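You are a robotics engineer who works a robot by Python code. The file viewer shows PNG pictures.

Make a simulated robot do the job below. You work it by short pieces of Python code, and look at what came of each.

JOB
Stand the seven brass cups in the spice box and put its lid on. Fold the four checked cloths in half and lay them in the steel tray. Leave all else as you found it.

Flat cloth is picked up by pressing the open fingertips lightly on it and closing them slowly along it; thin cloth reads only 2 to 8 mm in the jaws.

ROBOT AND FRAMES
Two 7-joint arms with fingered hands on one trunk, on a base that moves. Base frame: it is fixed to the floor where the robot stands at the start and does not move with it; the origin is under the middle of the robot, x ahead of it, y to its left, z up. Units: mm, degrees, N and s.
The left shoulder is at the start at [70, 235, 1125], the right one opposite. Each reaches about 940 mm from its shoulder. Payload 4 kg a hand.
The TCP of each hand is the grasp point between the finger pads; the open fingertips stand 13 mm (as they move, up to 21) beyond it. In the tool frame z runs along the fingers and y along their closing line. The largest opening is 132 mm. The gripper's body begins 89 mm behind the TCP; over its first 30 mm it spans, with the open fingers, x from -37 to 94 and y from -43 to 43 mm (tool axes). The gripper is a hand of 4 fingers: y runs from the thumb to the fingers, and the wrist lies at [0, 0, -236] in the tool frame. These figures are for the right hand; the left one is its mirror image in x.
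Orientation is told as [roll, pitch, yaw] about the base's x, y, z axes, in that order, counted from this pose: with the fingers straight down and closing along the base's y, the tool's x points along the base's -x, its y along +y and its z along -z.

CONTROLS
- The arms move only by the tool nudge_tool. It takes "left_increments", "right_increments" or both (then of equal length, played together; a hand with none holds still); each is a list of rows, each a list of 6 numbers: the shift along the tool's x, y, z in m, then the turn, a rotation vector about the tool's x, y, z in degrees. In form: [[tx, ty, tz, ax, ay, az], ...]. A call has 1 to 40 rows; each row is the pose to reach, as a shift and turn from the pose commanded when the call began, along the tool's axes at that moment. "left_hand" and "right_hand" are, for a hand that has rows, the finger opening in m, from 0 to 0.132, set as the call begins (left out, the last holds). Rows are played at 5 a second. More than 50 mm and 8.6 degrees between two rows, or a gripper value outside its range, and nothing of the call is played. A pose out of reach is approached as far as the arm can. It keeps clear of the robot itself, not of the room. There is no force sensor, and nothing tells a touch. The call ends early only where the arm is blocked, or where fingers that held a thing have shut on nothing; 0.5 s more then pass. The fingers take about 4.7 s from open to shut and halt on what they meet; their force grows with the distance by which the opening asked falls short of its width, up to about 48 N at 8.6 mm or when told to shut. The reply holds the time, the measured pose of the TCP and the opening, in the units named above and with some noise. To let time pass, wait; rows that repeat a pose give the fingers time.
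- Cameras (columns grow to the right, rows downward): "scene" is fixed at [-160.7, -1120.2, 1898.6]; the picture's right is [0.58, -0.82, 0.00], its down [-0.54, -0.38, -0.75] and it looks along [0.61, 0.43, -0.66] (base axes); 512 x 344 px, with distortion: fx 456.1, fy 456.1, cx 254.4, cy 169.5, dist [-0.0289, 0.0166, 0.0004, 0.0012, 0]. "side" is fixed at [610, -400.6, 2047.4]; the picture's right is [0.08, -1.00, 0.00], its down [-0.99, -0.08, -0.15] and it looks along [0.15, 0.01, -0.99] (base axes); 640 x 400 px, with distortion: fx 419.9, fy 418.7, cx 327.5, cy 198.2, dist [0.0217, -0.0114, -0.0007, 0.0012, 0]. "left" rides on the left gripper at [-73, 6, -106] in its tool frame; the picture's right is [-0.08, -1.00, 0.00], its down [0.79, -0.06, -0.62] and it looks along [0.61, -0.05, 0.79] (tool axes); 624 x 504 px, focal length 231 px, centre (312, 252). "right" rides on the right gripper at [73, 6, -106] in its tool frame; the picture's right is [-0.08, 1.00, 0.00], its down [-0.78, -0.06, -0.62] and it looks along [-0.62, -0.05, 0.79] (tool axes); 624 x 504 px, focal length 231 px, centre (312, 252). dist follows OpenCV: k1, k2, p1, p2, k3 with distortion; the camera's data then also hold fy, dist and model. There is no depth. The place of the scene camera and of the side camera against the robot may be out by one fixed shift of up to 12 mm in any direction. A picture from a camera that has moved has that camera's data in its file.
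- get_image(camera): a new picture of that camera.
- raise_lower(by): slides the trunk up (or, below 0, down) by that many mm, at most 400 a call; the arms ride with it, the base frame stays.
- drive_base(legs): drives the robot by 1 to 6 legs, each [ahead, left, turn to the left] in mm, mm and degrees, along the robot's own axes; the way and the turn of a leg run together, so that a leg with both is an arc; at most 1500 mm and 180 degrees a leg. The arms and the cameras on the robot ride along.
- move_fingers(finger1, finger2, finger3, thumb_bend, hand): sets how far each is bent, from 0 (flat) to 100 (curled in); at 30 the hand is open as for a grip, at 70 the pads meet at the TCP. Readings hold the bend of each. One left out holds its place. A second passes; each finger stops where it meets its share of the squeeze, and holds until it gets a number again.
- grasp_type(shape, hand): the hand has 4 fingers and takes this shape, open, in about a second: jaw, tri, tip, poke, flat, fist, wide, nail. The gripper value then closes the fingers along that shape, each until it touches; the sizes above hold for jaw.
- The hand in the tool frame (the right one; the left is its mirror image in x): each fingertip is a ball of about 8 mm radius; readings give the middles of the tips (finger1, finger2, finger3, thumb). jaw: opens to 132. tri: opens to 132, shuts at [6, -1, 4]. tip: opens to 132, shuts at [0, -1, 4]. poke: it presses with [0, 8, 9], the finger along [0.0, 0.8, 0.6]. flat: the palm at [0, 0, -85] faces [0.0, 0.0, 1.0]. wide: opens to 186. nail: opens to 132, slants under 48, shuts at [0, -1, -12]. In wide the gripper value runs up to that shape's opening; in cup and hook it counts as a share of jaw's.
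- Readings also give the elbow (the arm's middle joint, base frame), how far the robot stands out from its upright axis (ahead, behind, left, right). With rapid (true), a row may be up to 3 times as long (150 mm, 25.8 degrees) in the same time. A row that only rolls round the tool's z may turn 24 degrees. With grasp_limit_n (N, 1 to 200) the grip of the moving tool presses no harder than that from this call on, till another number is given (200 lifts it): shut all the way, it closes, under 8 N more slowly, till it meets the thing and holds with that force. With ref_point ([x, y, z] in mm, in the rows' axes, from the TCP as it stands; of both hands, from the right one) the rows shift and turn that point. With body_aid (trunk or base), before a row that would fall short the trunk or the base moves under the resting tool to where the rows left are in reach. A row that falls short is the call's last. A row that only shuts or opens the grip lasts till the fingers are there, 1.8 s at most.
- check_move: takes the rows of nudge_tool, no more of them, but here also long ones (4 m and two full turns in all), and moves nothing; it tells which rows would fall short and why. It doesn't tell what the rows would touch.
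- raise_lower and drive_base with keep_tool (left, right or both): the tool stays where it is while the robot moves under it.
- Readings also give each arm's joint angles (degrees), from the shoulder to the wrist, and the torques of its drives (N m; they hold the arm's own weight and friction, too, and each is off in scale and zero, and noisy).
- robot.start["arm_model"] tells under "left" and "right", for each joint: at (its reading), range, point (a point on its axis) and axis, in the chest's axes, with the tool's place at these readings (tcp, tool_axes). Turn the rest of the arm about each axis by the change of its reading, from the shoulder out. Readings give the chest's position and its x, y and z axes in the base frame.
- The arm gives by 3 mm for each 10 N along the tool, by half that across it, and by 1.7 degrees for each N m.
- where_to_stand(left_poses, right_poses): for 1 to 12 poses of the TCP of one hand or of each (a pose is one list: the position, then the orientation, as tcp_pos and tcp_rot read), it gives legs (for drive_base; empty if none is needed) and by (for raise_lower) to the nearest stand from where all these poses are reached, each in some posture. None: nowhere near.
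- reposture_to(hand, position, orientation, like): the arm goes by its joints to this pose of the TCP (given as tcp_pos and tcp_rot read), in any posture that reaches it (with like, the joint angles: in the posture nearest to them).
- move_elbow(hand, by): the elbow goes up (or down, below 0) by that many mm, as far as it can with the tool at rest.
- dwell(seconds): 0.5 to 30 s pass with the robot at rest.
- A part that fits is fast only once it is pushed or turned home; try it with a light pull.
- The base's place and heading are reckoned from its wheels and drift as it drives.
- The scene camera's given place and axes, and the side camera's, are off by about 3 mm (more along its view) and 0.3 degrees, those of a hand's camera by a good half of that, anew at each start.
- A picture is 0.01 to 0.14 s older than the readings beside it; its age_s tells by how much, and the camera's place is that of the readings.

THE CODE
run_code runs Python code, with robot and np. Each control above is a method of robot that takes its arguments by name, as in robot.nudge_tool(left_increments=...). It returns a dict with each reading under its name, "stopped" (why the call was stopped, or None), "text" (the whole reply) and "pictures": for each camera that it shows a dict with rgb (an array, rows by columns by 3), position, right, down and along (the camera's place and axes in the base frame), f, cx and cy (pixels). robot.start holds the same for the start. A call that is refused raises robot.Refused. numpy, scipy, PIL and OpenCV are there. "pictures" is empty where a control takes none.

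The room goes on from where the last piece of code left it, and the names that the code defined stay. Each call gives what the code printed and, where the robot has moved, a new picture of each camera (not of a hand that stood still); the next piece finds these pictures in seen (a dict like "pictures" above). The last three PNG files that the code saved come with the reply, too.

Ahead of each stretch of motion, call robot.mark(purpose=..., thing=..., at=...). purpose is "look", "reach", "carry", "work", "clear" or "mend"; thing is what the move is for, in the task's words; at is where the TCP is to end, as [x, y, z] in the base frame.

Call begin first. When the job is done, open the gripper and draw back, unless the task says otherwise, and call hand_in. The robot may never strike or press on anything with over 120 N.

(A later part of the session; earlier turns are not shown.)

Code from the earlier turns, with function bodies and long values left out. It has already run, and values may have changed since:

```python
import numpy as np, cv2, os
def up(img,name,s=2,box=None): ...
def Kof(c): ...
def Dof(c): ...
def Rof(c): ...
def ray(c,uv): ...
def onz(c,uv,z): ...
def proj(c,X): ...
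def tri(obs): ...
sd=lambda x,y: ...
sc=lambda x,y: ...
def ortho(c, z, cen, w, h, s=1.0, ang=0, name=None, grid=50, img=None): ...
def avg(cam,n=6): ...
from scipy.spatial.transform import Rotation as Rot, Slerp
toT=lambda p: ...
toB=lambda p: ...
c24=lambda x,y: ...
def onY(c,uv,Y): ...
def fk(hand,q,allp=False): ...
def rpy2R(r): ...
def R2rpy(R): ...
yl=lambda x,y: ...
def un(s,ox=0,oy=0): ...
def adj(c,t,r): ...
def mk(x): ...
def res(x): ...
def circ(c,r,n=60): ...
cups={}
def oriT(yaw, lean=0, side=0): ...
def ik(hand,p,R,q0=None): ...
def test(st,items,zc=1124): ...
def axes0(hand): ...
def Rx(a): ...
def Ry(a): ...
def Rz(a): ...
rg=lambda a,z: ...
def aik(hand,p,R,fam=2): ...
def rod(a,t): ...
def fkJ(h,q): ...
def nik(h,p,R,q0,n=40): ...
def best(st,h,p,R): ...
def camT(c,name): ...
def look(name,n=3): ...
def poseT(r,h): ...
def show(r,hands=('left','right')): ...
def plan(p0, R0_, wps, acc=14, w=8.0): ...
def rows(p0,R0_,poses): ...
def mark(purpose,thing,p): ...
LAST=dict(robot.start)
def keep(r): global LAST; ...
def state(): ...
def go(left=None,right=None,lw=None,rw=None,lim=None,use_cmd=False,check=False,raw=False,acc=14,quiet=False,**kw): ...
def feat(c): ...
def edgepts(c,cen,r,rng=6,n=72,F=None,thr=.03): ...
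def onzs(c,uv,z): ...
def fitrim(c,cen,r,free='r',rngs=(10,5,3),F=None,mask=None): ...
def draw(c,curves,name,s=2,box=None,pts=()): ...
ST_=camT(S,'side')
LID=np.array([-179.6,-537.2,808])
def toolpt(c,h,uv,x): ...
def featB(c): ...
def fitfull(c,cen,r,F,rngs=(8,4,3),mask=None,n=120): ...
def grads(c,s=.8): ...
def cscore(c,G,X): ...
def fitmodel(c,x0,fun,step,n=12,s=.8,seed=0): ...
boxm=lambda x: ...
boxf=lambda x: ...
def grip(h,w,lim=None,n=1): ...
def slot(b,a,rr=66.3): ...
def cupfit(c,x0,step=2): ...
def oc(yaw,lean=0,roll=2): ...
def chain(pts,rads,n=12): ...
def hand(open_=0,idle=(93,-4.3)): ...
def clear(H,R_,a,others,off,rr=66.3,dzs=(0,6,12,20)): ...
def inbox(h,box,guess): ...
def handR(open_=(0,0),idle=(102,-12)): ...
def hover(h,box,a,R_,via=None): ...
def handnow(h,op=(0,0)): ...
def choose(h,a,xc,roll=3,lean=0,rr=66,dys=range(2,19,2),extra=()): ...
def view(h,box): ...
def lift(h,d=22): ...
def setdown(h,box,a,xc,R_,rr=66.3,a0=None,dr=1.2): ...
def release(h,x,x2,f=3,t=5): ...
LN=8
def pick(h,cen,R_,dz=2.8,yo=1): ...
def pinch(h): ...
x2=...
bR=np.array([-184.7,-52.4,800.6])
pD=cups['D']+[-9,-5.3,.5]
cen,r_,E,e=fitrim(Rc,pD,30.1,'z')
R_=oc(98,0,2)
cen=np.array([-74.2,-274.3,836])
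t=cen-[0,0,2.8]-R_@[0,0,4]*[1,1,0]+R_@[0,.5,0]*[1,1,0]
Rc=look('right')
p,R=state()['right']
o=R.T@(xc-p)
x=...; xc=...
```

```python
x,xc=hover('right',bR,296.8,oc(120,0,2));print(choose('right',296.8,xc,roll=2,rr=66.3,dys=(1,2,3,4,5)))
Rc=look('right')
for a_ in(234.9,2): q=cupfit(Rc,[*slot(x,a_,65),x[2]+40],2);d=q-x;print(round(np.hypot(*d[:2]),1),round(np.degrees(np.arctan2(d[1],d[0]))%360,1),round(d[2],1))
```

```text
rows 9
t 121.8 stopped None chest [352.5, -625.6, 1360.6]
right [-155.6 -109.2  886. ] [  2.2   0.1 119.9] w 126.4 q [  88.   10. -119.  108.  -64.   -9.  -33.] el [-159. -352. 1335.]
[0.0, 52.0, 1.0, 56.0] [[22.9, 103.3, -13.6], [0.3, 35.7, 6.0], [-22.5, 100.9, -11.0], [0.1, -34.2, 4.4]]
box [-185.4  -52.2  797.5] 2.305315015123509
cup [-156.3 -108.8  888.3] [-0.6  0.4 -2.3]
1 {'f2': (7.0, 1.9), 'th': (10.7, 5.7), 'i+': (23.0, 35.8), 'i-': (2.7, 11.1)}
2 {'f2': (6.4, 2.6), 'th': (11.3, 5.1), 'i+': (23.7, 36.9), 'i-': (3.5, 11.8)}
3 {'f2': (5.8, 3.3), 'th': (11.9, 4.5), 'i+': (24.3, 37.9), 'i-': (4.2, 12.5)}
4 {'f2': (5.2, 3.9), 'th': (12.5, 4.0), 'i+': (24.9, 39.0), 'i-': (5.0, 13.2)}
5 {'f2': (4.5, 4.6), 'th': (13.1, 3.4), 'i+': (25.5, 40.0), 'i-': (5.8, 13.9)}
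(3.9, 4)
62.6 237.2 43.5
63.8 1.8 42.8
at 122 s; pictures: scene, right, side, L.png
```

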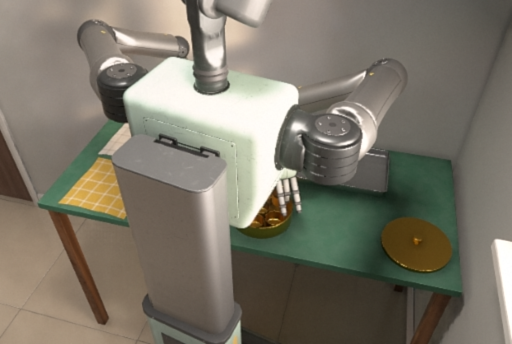

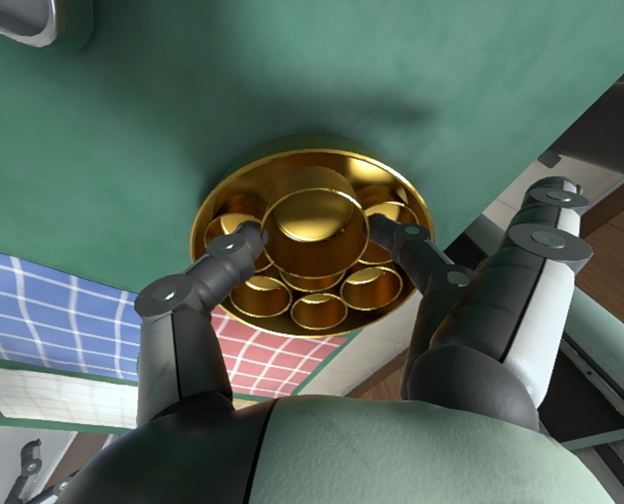

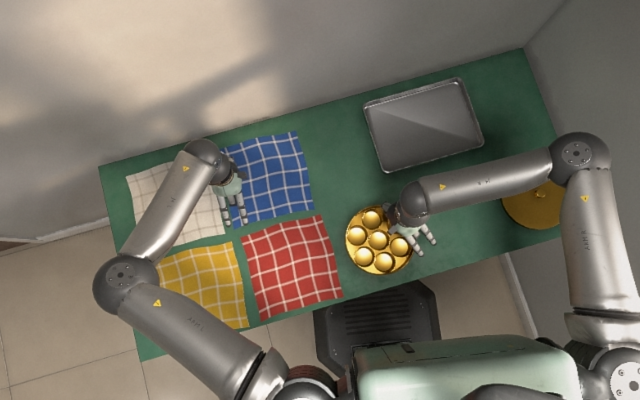

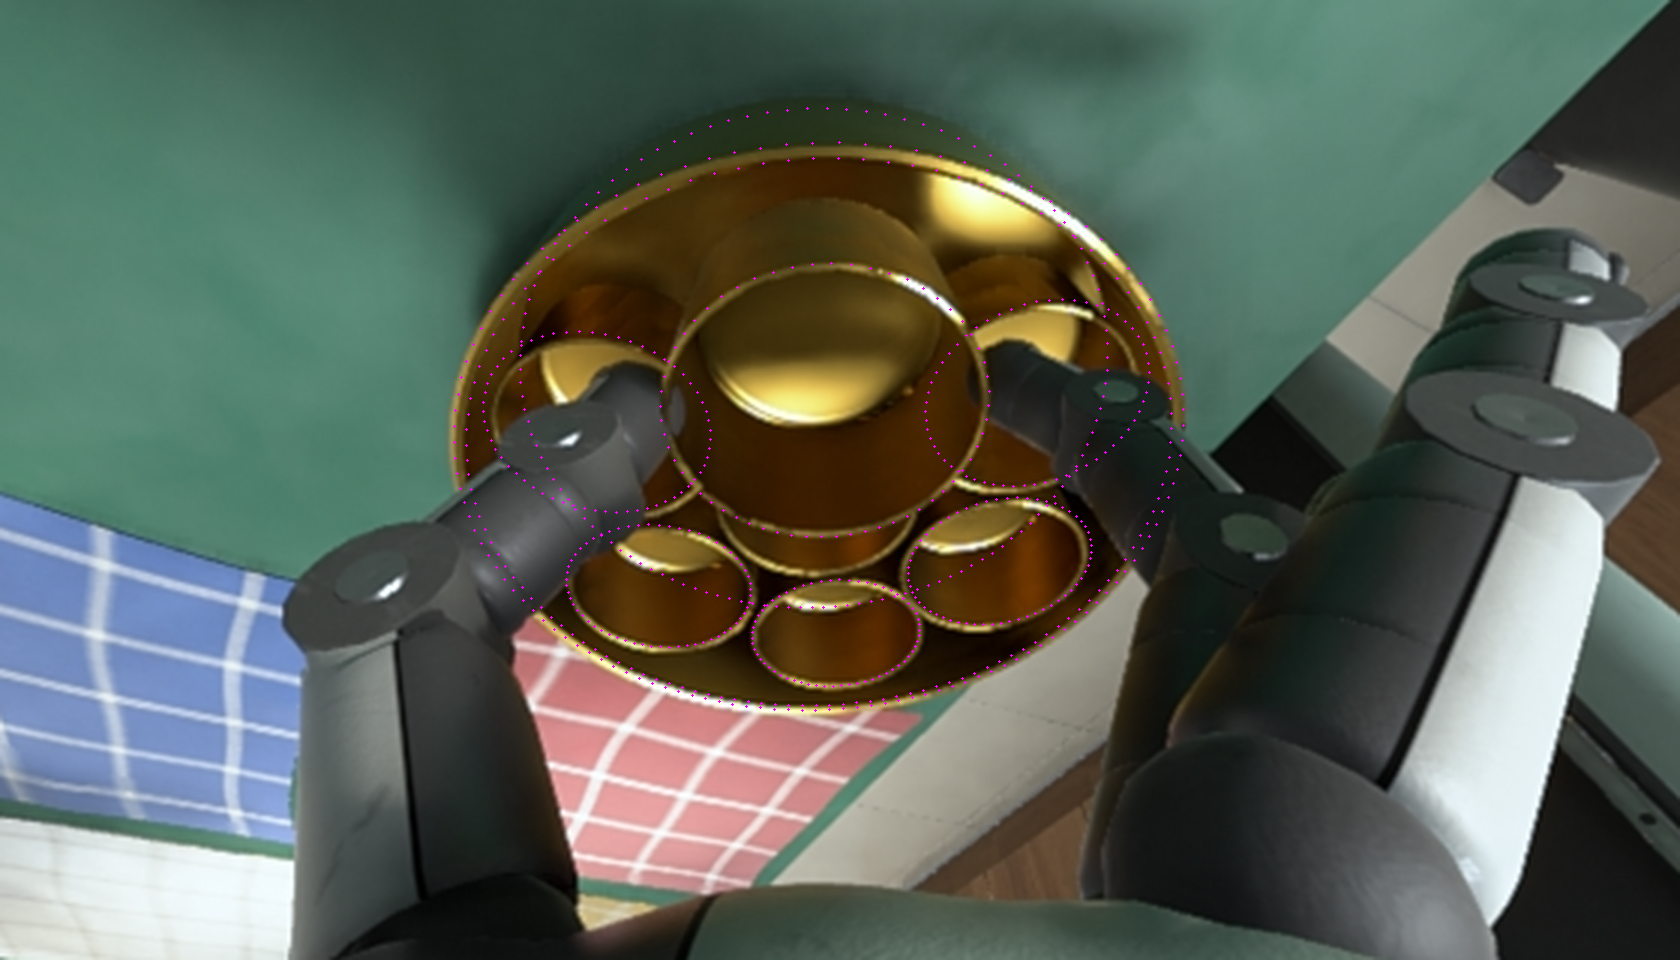

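```python
x[2]=799.8
x,x2=setdown('right',x,297.5,xc,oc(297.5-180+3.5,0,2),rr=66,dr=.5)
if (x2-x)[2]<41.8: x,x2=release('right',x,x2,f=2.7,t=3)
```

```text
rows 6
t 123.6 stopped None chest [352.2, -625.2, 1360.6]
right [-153.5 -111.6  838.3] [  1.9   0.2 120.9] w 126.4 q [  83.    8. -123.  103.  -60.  -12.  -38.] el [-161. -345. 1302.]
target [-154.3 -111.1] 837.7320252829708 [14.48, -0.1, 6.1, 1.08, -0.12, -0.03, 0.01] [[22.9, 103.3, -13.6], [0.3, 35.7, 6.0], [-22.5, 100.9, -11.0], [0.1, -34.2, 4.4]]
box [-185.1  -51.5  800.1] cup [-154.1 -112.2  841.4] in tool [ 0.2  0.9 -3.1] r 68.2 a -63.0 dz 41.2
[0.0, 49.0, 1.0, 52.0] [[22.9, 103.3, -13.6], [0.8, 43.2, 5.1], [-22.5, 100.9, -11.0], [0.1, -39.5, 2.5]]
box [-184.7  -51.5  799.7] cup [-154.2 -112.3  840.8] in tool [ 0.4  0.8 -2.3] r 68.0 a -63.4 dz 41.2
at 125 s; pictures: scene, right, side, L.png
```

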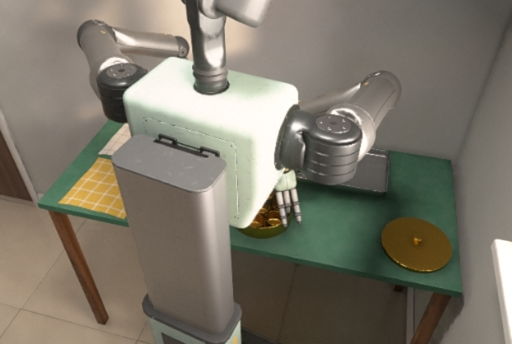

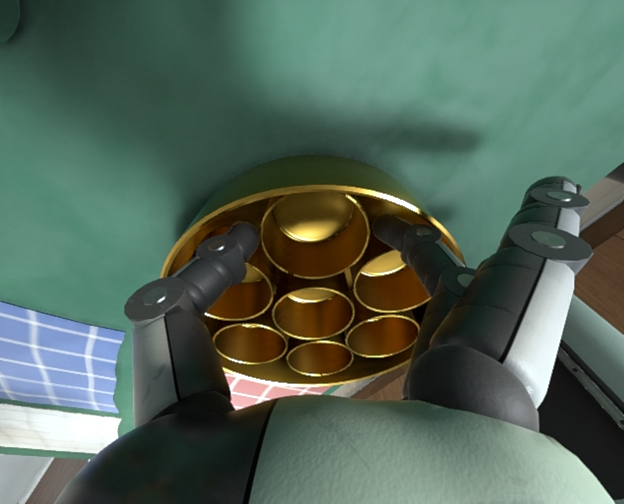

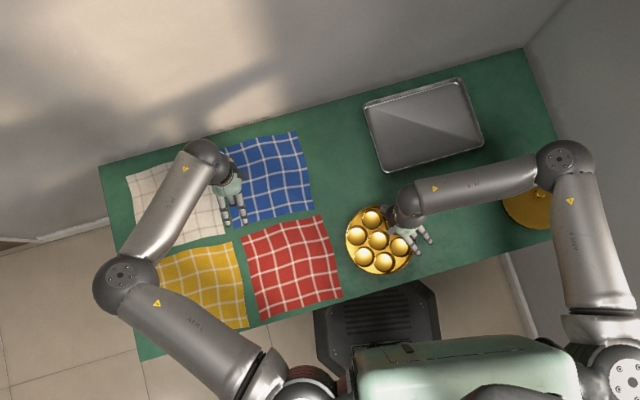

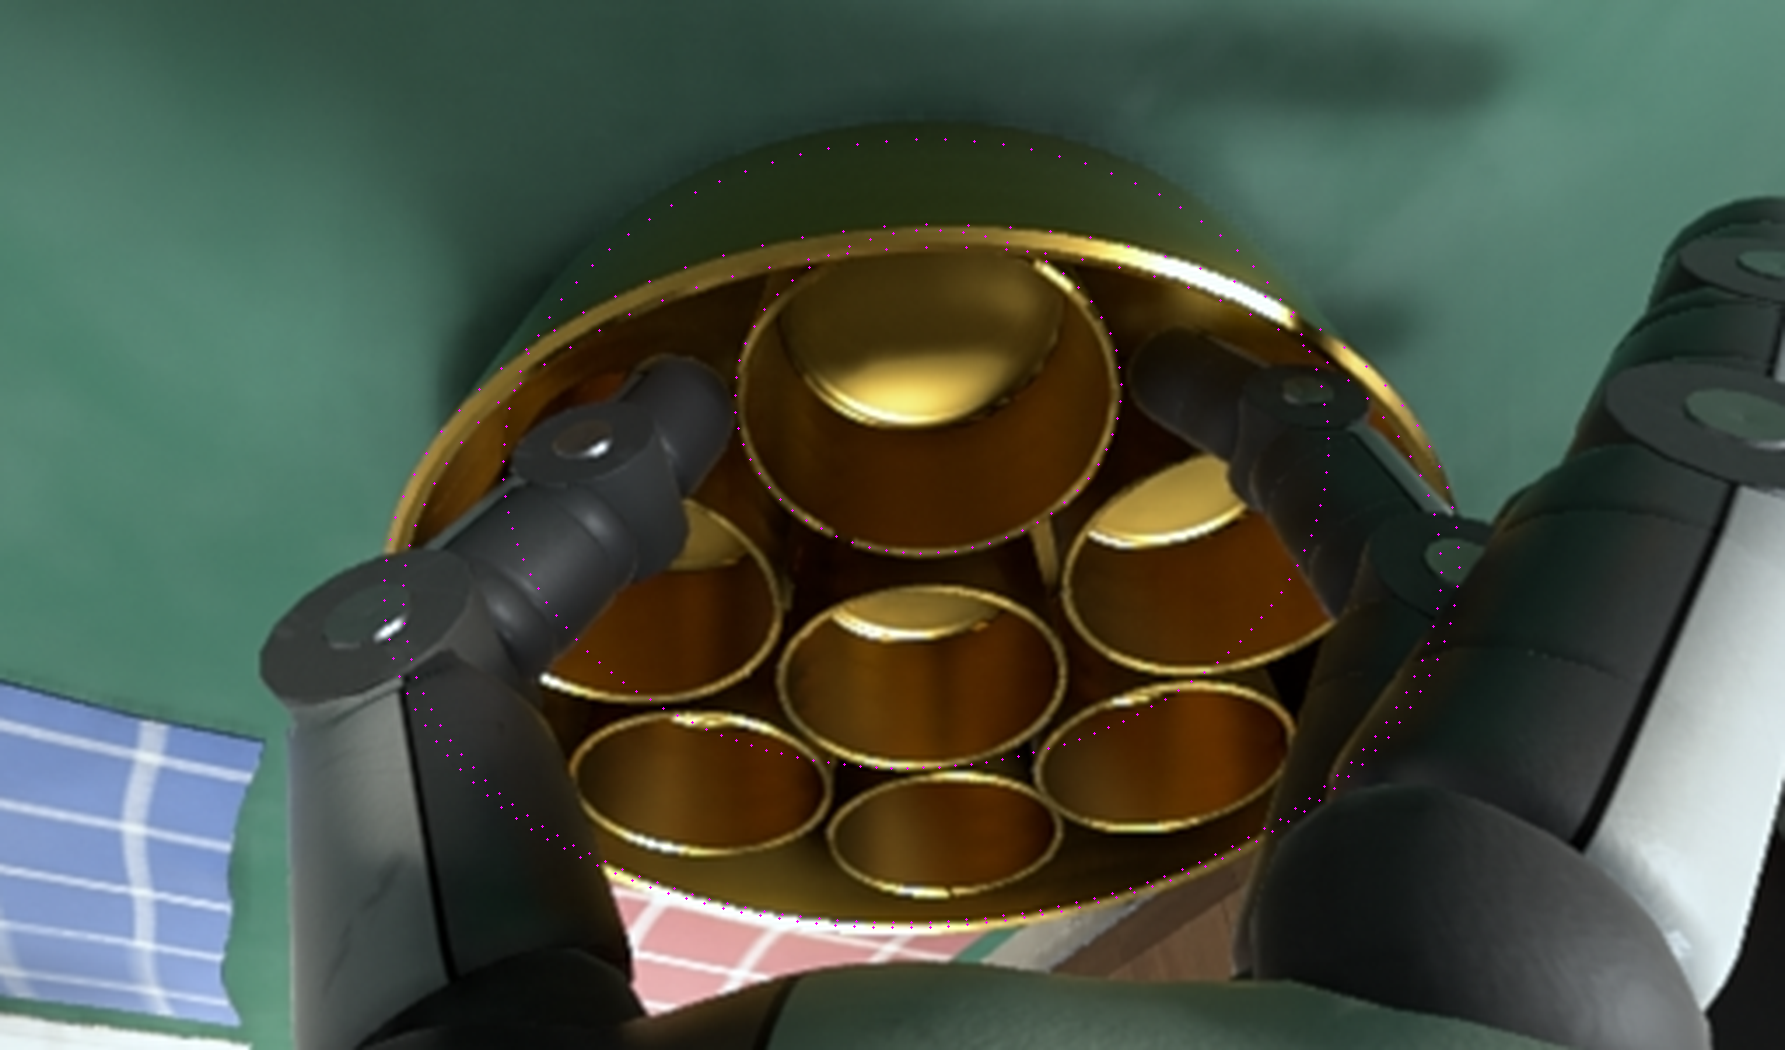

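```python
bR=np.array([-184.9,-52.3,800.2])
pL=LID+[-8.5,-5.5,0];p,R=state()['right']
w=[([*p[:2],853],None,12,5),([*p[:2],885],None,25,22),([*pL[:2],872],oriT(90),42)]
r=go(right=w+[([*pL[:2],830],None,15),([*pL[:2],900],None,15)],check=True)
mark('reach','lid',[*pL[:2],834])
r=go(right=w)
Rc=look('right',4);up(Rc['rgb'],'R.png',2.5);S2=look('side',4);up(S2['rgb'],'S.png',9,(330,185,450,285))
```

```text
23 every row is in reach
right fingertips at the last pose, as now bent (base frame): [[757.0, -1062.0, 913.0], [805.0, -1019.0, 894.0], [743.0, -1018.0, 910.0], [882.0, -990.0, 896.0]]
rows 16
t 128.8 stopped None chest [351.7, -627.6, 1360.6]
right [-186.7 -542.4  870.6] [-0.1 -0.1 90.3] w 130.0 q [  88.   72. -120.  100.  -57.   -6.  -74.] el [-420. -600. 1339.]
at 129 s; pictures: scene, right, side, R.png, S.png
```

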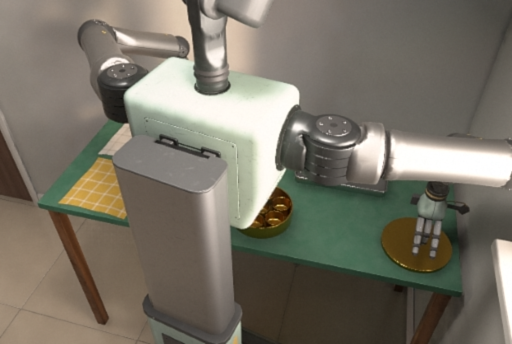

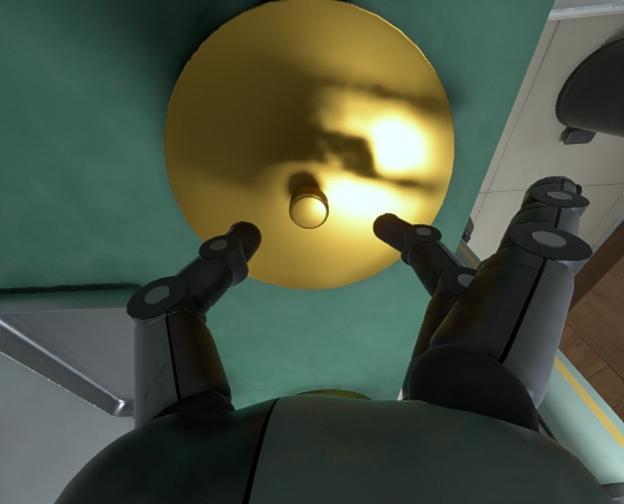

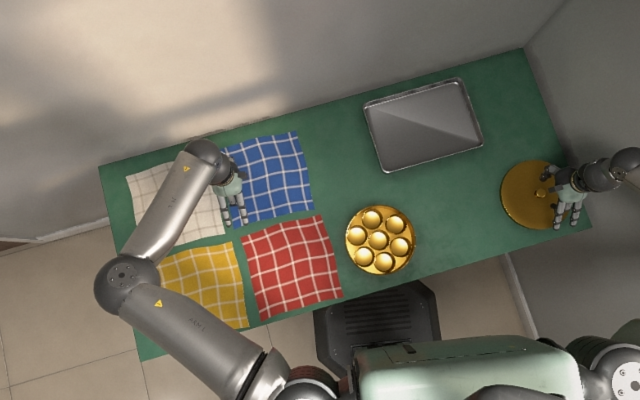

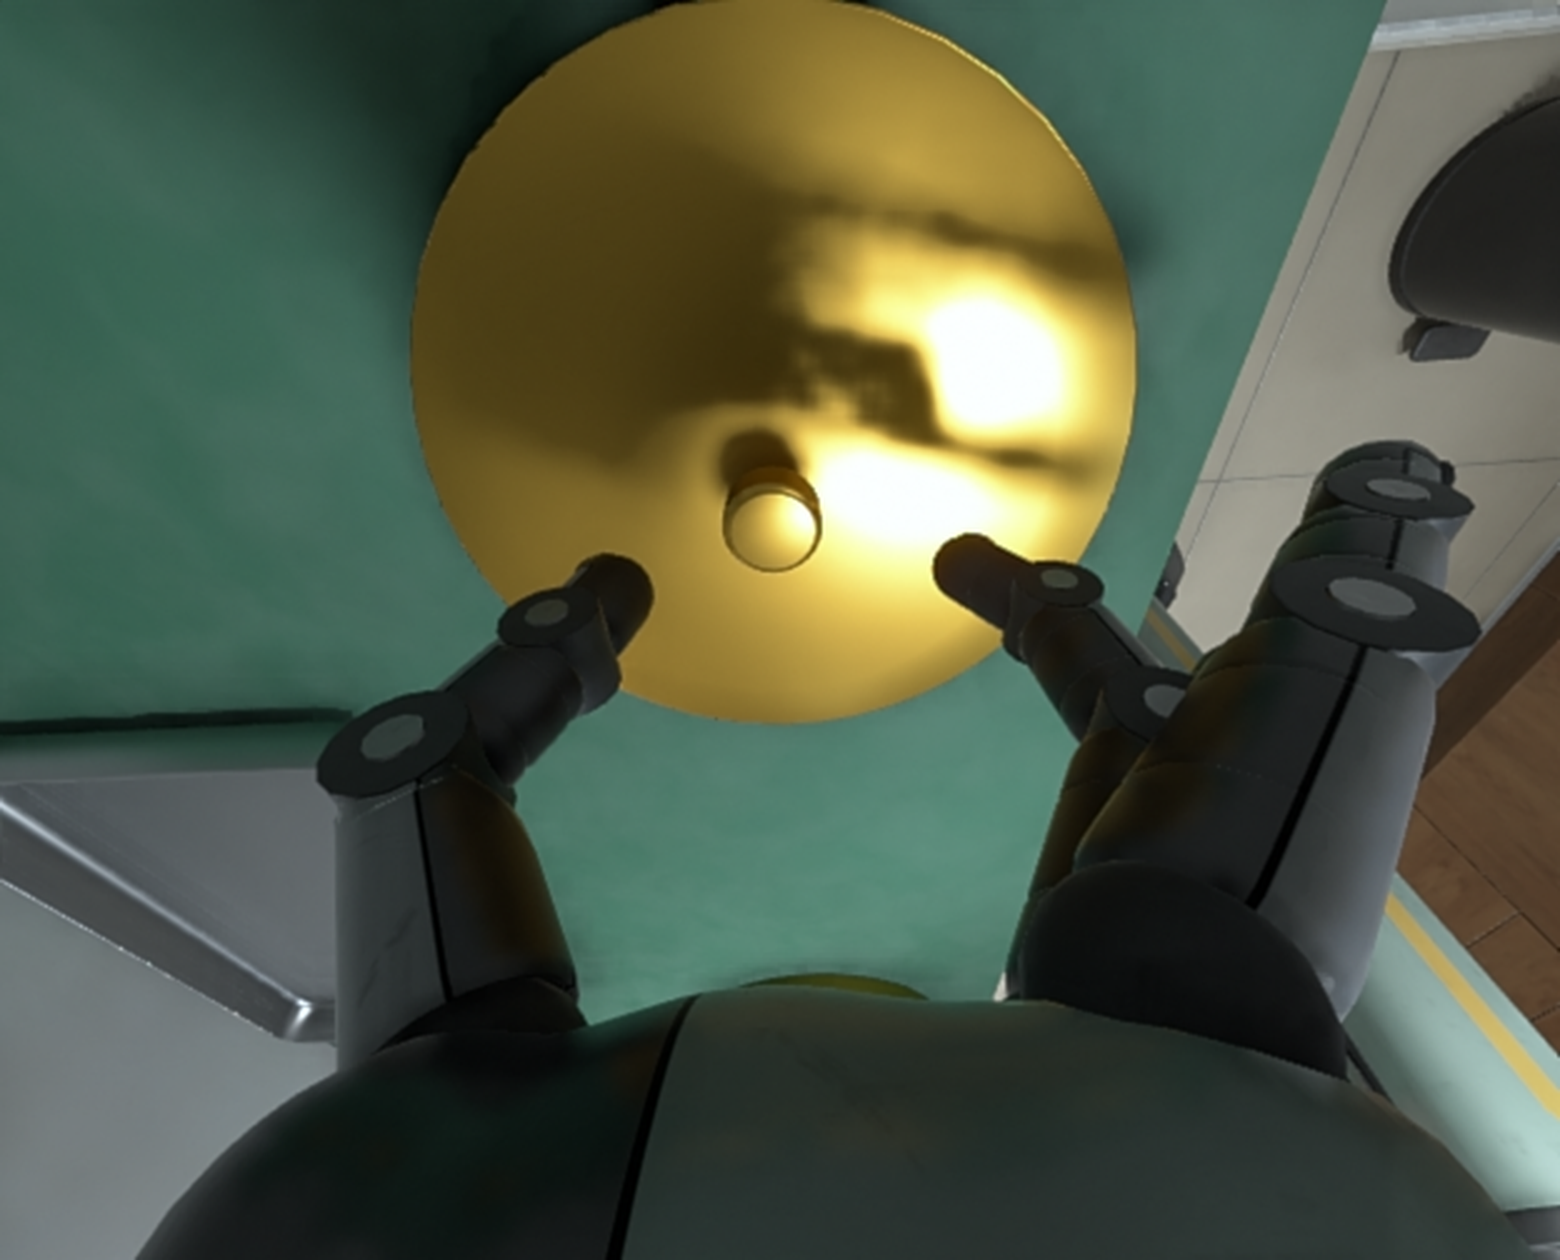

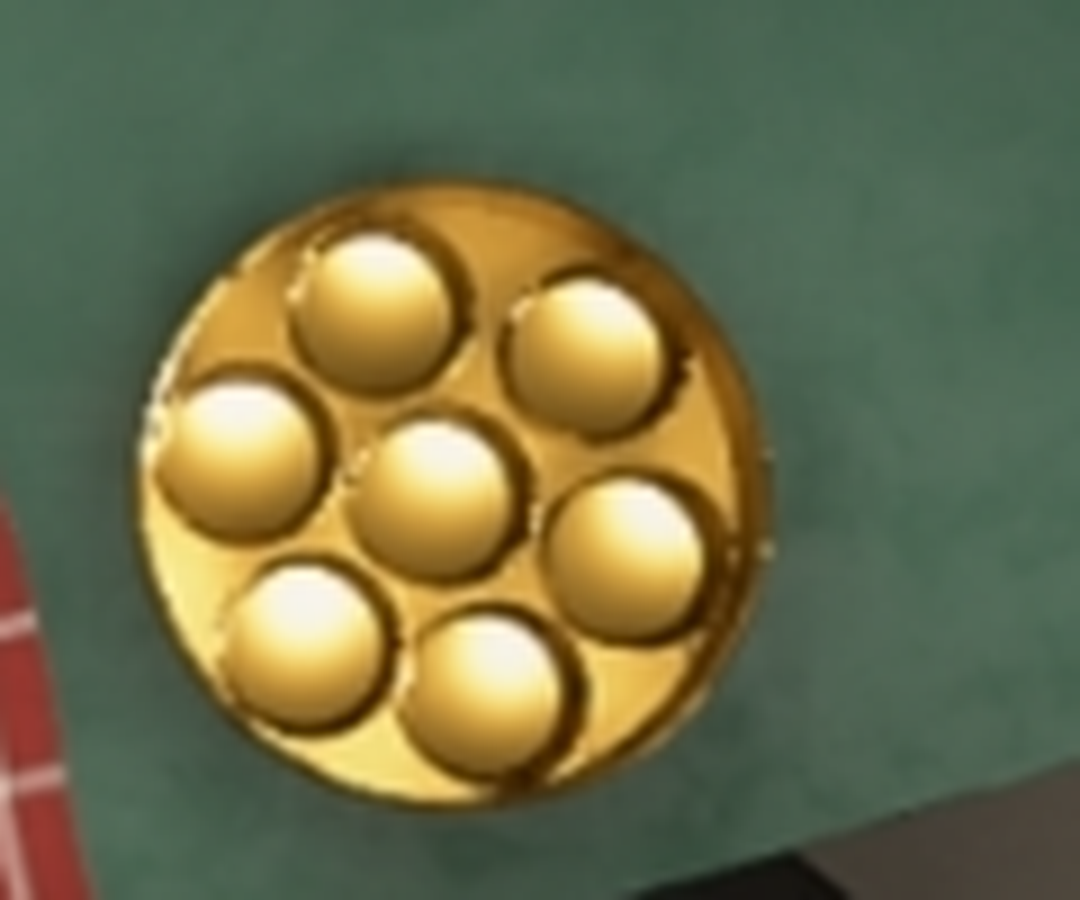

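```python
for z in(807,809,811):
    xl,sc_=fitmodel(Rc,[*pL[:2],105],lambda x:[circ([x[0],x[1],z],x[2],120)],[3,3,2],n=3)
    k,sk=fitmodel(Rc,[836,12.5],lambda y:[circ([xl[0],xl[1],y[0]],y[1],40)],[4,1],n=3);print(z,xl,round(sc_,2),k,round(sk,2))
    print('  side',fitrim(ST_,[*LID[:2],z],105,rngs=(2,))[:2])
up(Rc['rgb'],'K.png',14,(280,165,340,240))
print(os.listdir('pics')[-5:],len(os.listdir('pics')))
```

```text
807 [-183.7 -536.5  107.1] 0.89 [832.2  12. ] 0.98
  side (array([-179.6, -537.6,  807. ]), np.float64(106.2883954982558))
809 [-183.8 -537.4  105.9] 0.89 [833.9  11.8] 0.98
  side (array([-179.6, -536.7,  809. ]), np.float64(106.05231787389283))
811 [-183.9 -538.3  104.6] 0.89 [835.6  11.7] 0.98
  side (array([-179.7, -535.6,  811. ]), np.float64(105.81210927921596))
['069_right.png', '061_left.png', '017_right.png', '344_right.json', '238_right.png'] 848
at 129 s; pictures: K.png
```

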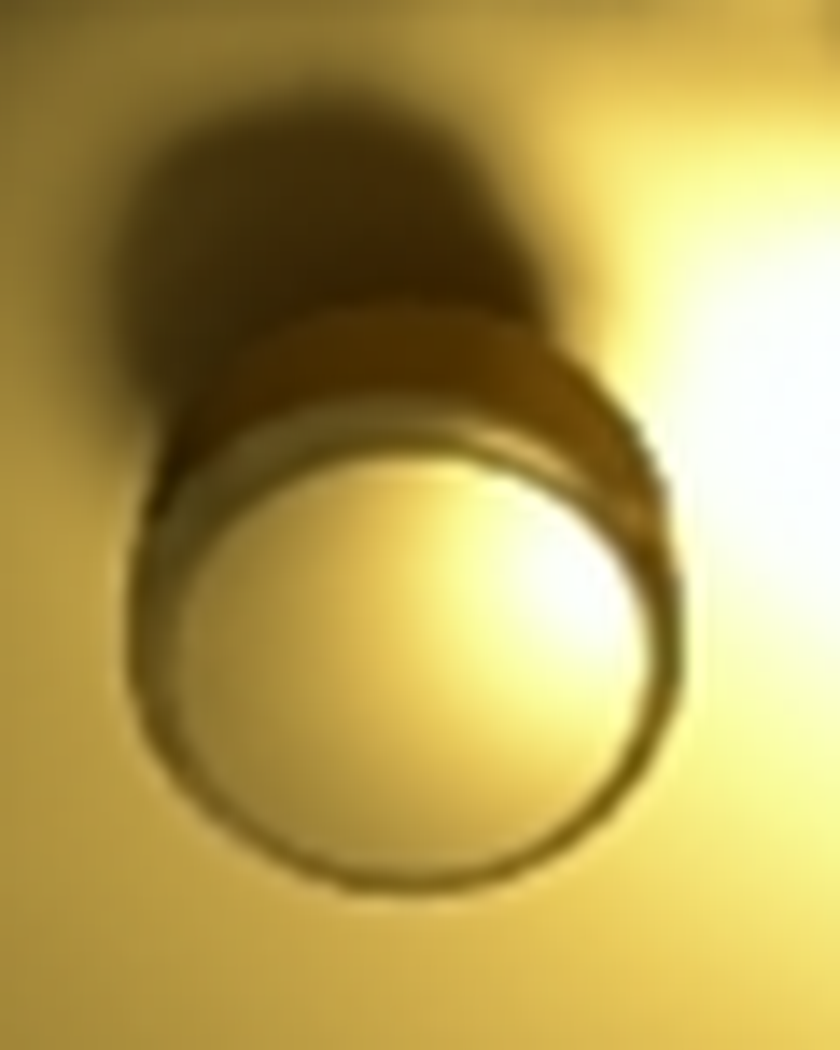

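```python
RL=105.3
def lidfit(c,x0,step=2): return fitmodel(c,x0,lambda x:[circ(x,RL,120),circ([x[0],x[1],x[2]+25],11.75,40)],[step]*3,n=4)[0]
xl=lidfit(Rc,[-183.8,-537.8,810]);print(xl)
r=go(right=[([xl[0]-.8,xl[1],xl[2]+22.5],oriT(90),14)],rw=42,lim=22)
Rc=look('right');p,R=state()['right'];xl=lidfit(Rc,xl);print(xl,R.T@(xl-p),LAST['right_fingertips'])
draw(Rc,[circ(xl,RL,120),circ(xl+[0,0,25],11.75,40),p+np.array(LAST['right_fingertips'])@R.T],'R.png',2.5,(0,0,624,400))
```

```text
[-183.8 -537.8  809.7]
rows 4
t 130.2 stopped None chest [351.8, -627.4, 1360.6]
right [-184.8 -537.4  831.9] [-0.1 -0.1 89.8] w 42.6 q [  82.   68. -121.   96.  -52.   -6.  -74.] el [-402. -594. 1323.]
[-183.9 -538.3  810.8] [ 0.9 -0.8 21.1] [[23.1, 102.9, -11.5], [0.5, 28.6, 4.5], [-23.3, 102.0, -12.4], [-0.5, -30.0, 3.5]]
at 130 s; pictures: scene, right, side, R.png
```

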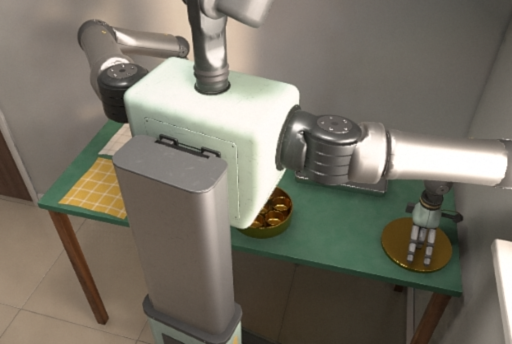

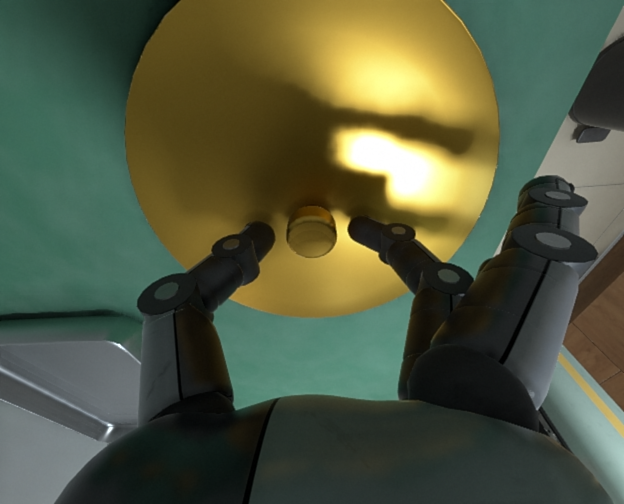

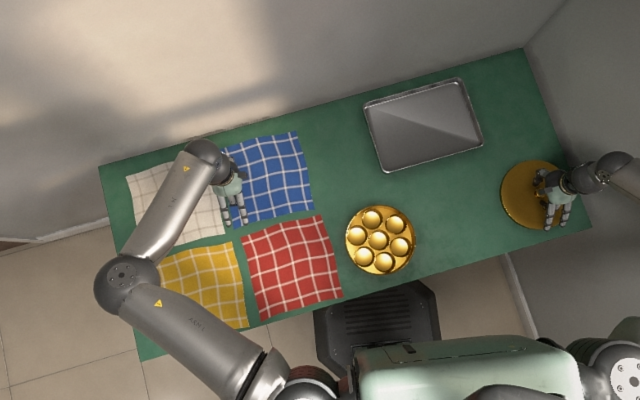

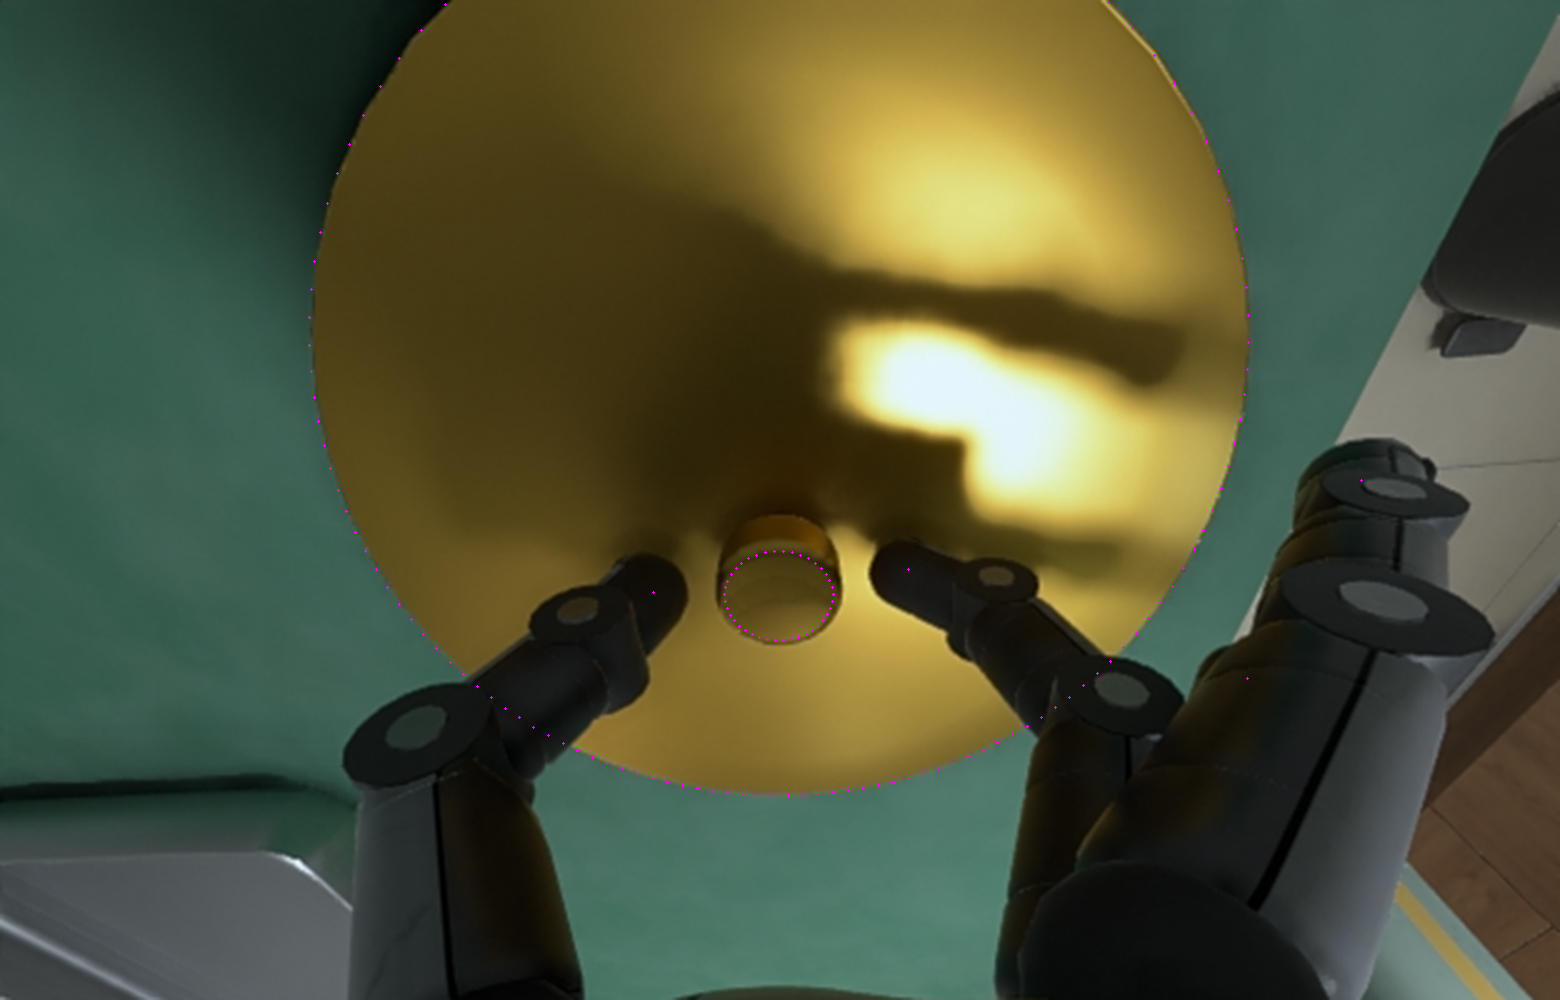

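```python
def lid5(c,x0,t0=(0,0)):
    def m(x):
        Rt=Rot.from_rotvec(np.radians([x[3],x[4],0])).as_matrix();return [circ([0,0,0],RL,120)@Rt.T+x[:3],circ([0,0,25],11.75,40)@Rt.T+x[:3]]
    x,s_=fitmodel(c,[*x0,*t0],m,[2,2,2,1.5,1.5],n=5);return x,m(x)
p,R=state()['right'];x0,_=lid5(Rc,xl);print('on table',x0,R.T@(x0[:3]-p))
grip('right',0,22)
mark('carry','lid',[*bR[:2],872])
p,R=state()['right'];r=go(right=[(p+[0,0,20],None,12)]);print(LAST['right_fingertips'])
Rc=look('right');p,R=state()['right'];x1,cv=lid5(Rc,p+R@[.9,-.8,21.1]);print('lifted',x1,R.T@(x1[:3]-p))
draw(Rc,cv,'R.png',2.5,(0,0,624,400));C2=look('scene');up(C2['rgb'],'C.png',8,(350,180,490,290))
```

```text
on table [-184.4 -537.5  811.1   -0.6    0. ] [ 0.1 -0.4 20.8]
grip t 131.9 None 21.1 [11.0, 64.0, 11.0, 64.0] [[22.5, 92.0, -2.5], [0.6, 18.5, 4.3], [-23.3, 92.5, -3.6], [-0.2, -19.9, 2.7]]
rows 3
t 133.0 stopped None chest [352.1, -627.7, 1360.6]
right [-185.  -537.8  852.1] [ 0.1 -0.2 89.8] w 21.1 q [  84.   70. -120.   98.  -55.   -6.  -74.] el [-411. -597. 1331.]
[[22.9, 86.4, -0.7], [0.6, 18.5, 4.3], [-22.9, 79.9, 2.9], [-0.2, -19.9, 2.7]]
lifted [-184.  -537.8  831.4   -0.3   -0.2] [ 0.1 -1.  20.7]
at 133 s; pictures: scene, right, side, R.png, C.png
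```

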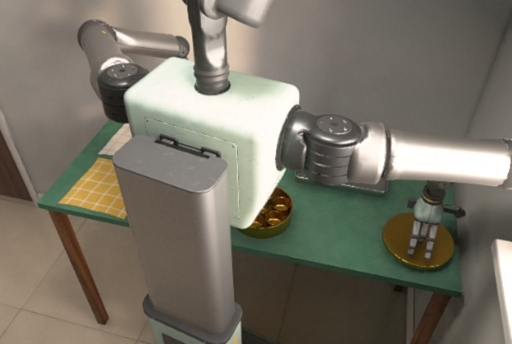

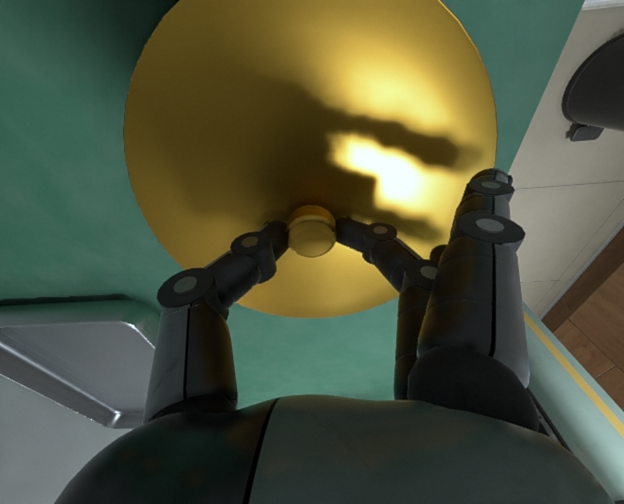

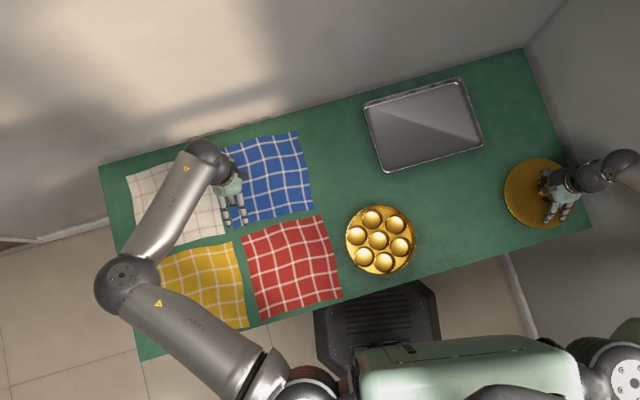

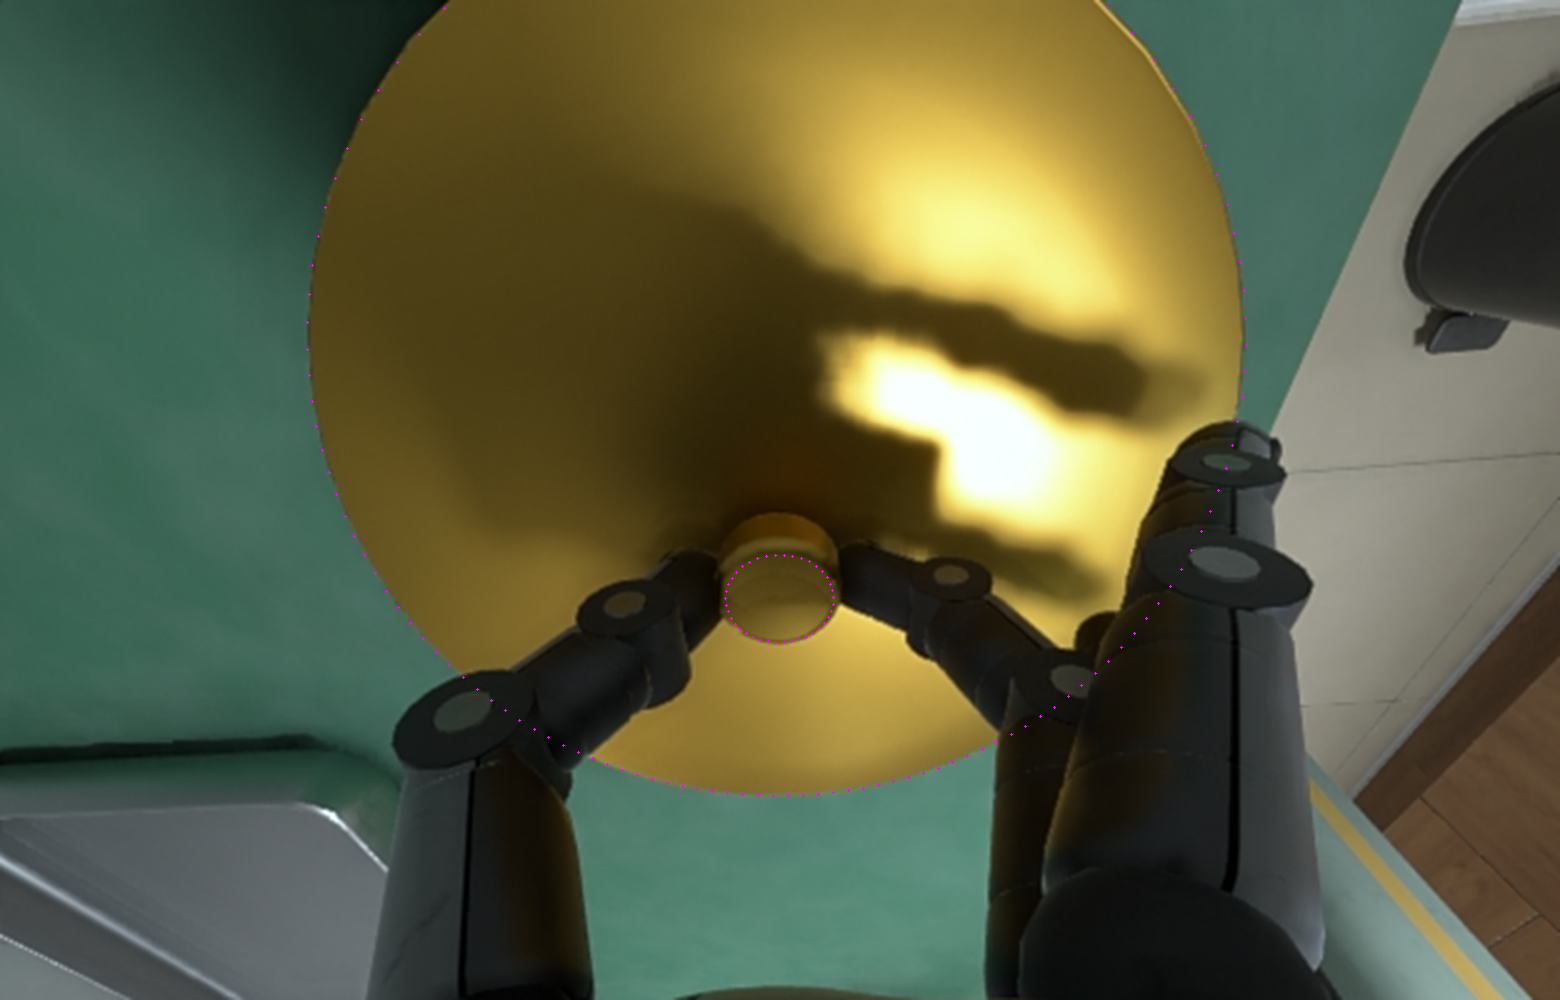

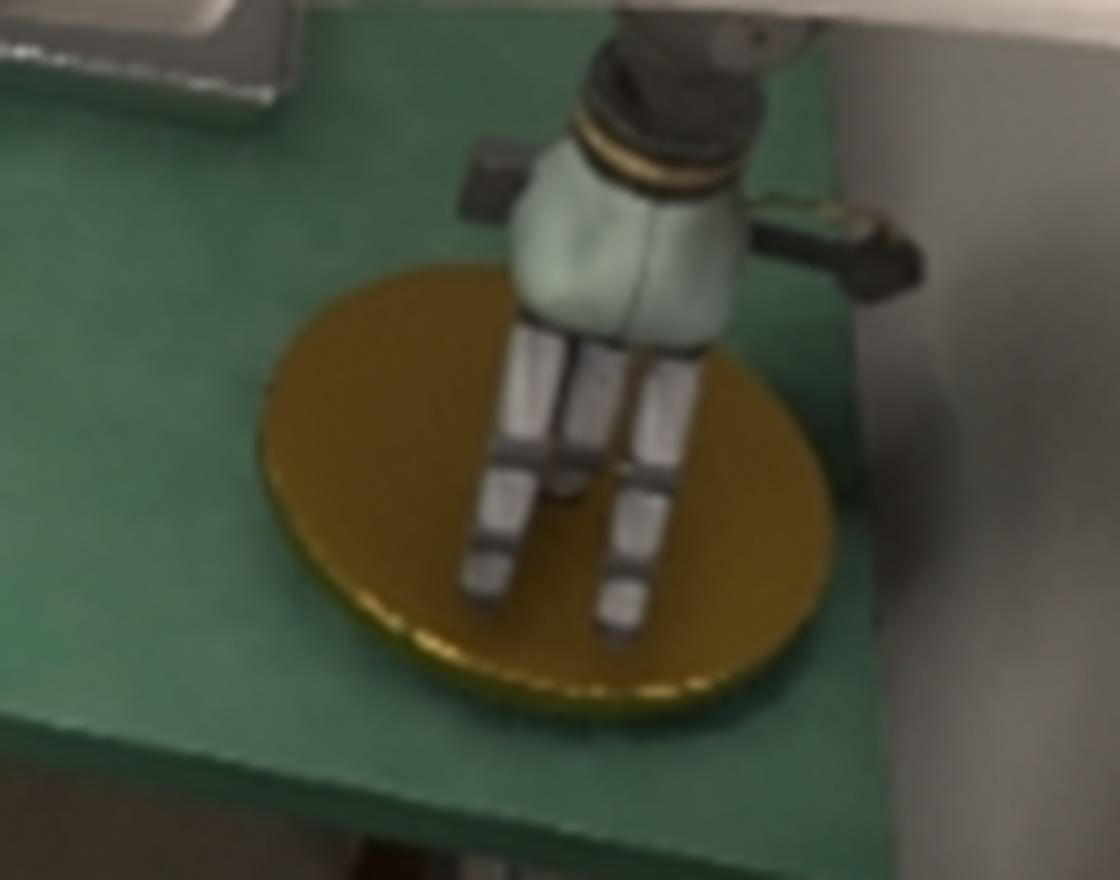

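```python
p,R=state()['right'];offL=np.array([.1,-.9,20.7]);t=bR-oriT(90)@offL
r=go(right=[([*(p[:2]+[0,60]),900],oriT(90),30,40),([*t[:2],900],None,38,10),([*t[:2],887],None,10)],acc=10)
Rc=look('right');p,R=state()['right'];x1,cv=lid5(Rc,p+R@offL);print('lid',x1,R.T@(x1[:3]-p),'vs box',x1[:2]-bR[:2])
draw(Rc,cv,'R.png',2,(0,0,624,400));C2=look('scene',5);up(C2['rgb'],'C.png',10,(220,170,320,250));Lc=look('left',5);up(Lc['rgb'],'L.png',10,(190,315,300,400))
```

```text
rows 19
t 137.8 stopped None chest [351.9, -624.9, 1360.1]
right [-184.9  -52.4  885.4] [-0.1  0.  89.8] w 21.1 q [  84.    3. -116.  110.  -67.  -14.    5.] el [-152. -309. 1313.]
lid [-184.   -53.5  864.3    0.    -0.2] [ 1.1 -0.9 21.1] vs box [ 0.9 -1.2]
at 138 s; pictures: scene, right, side, R.png, C.png, L.png
```

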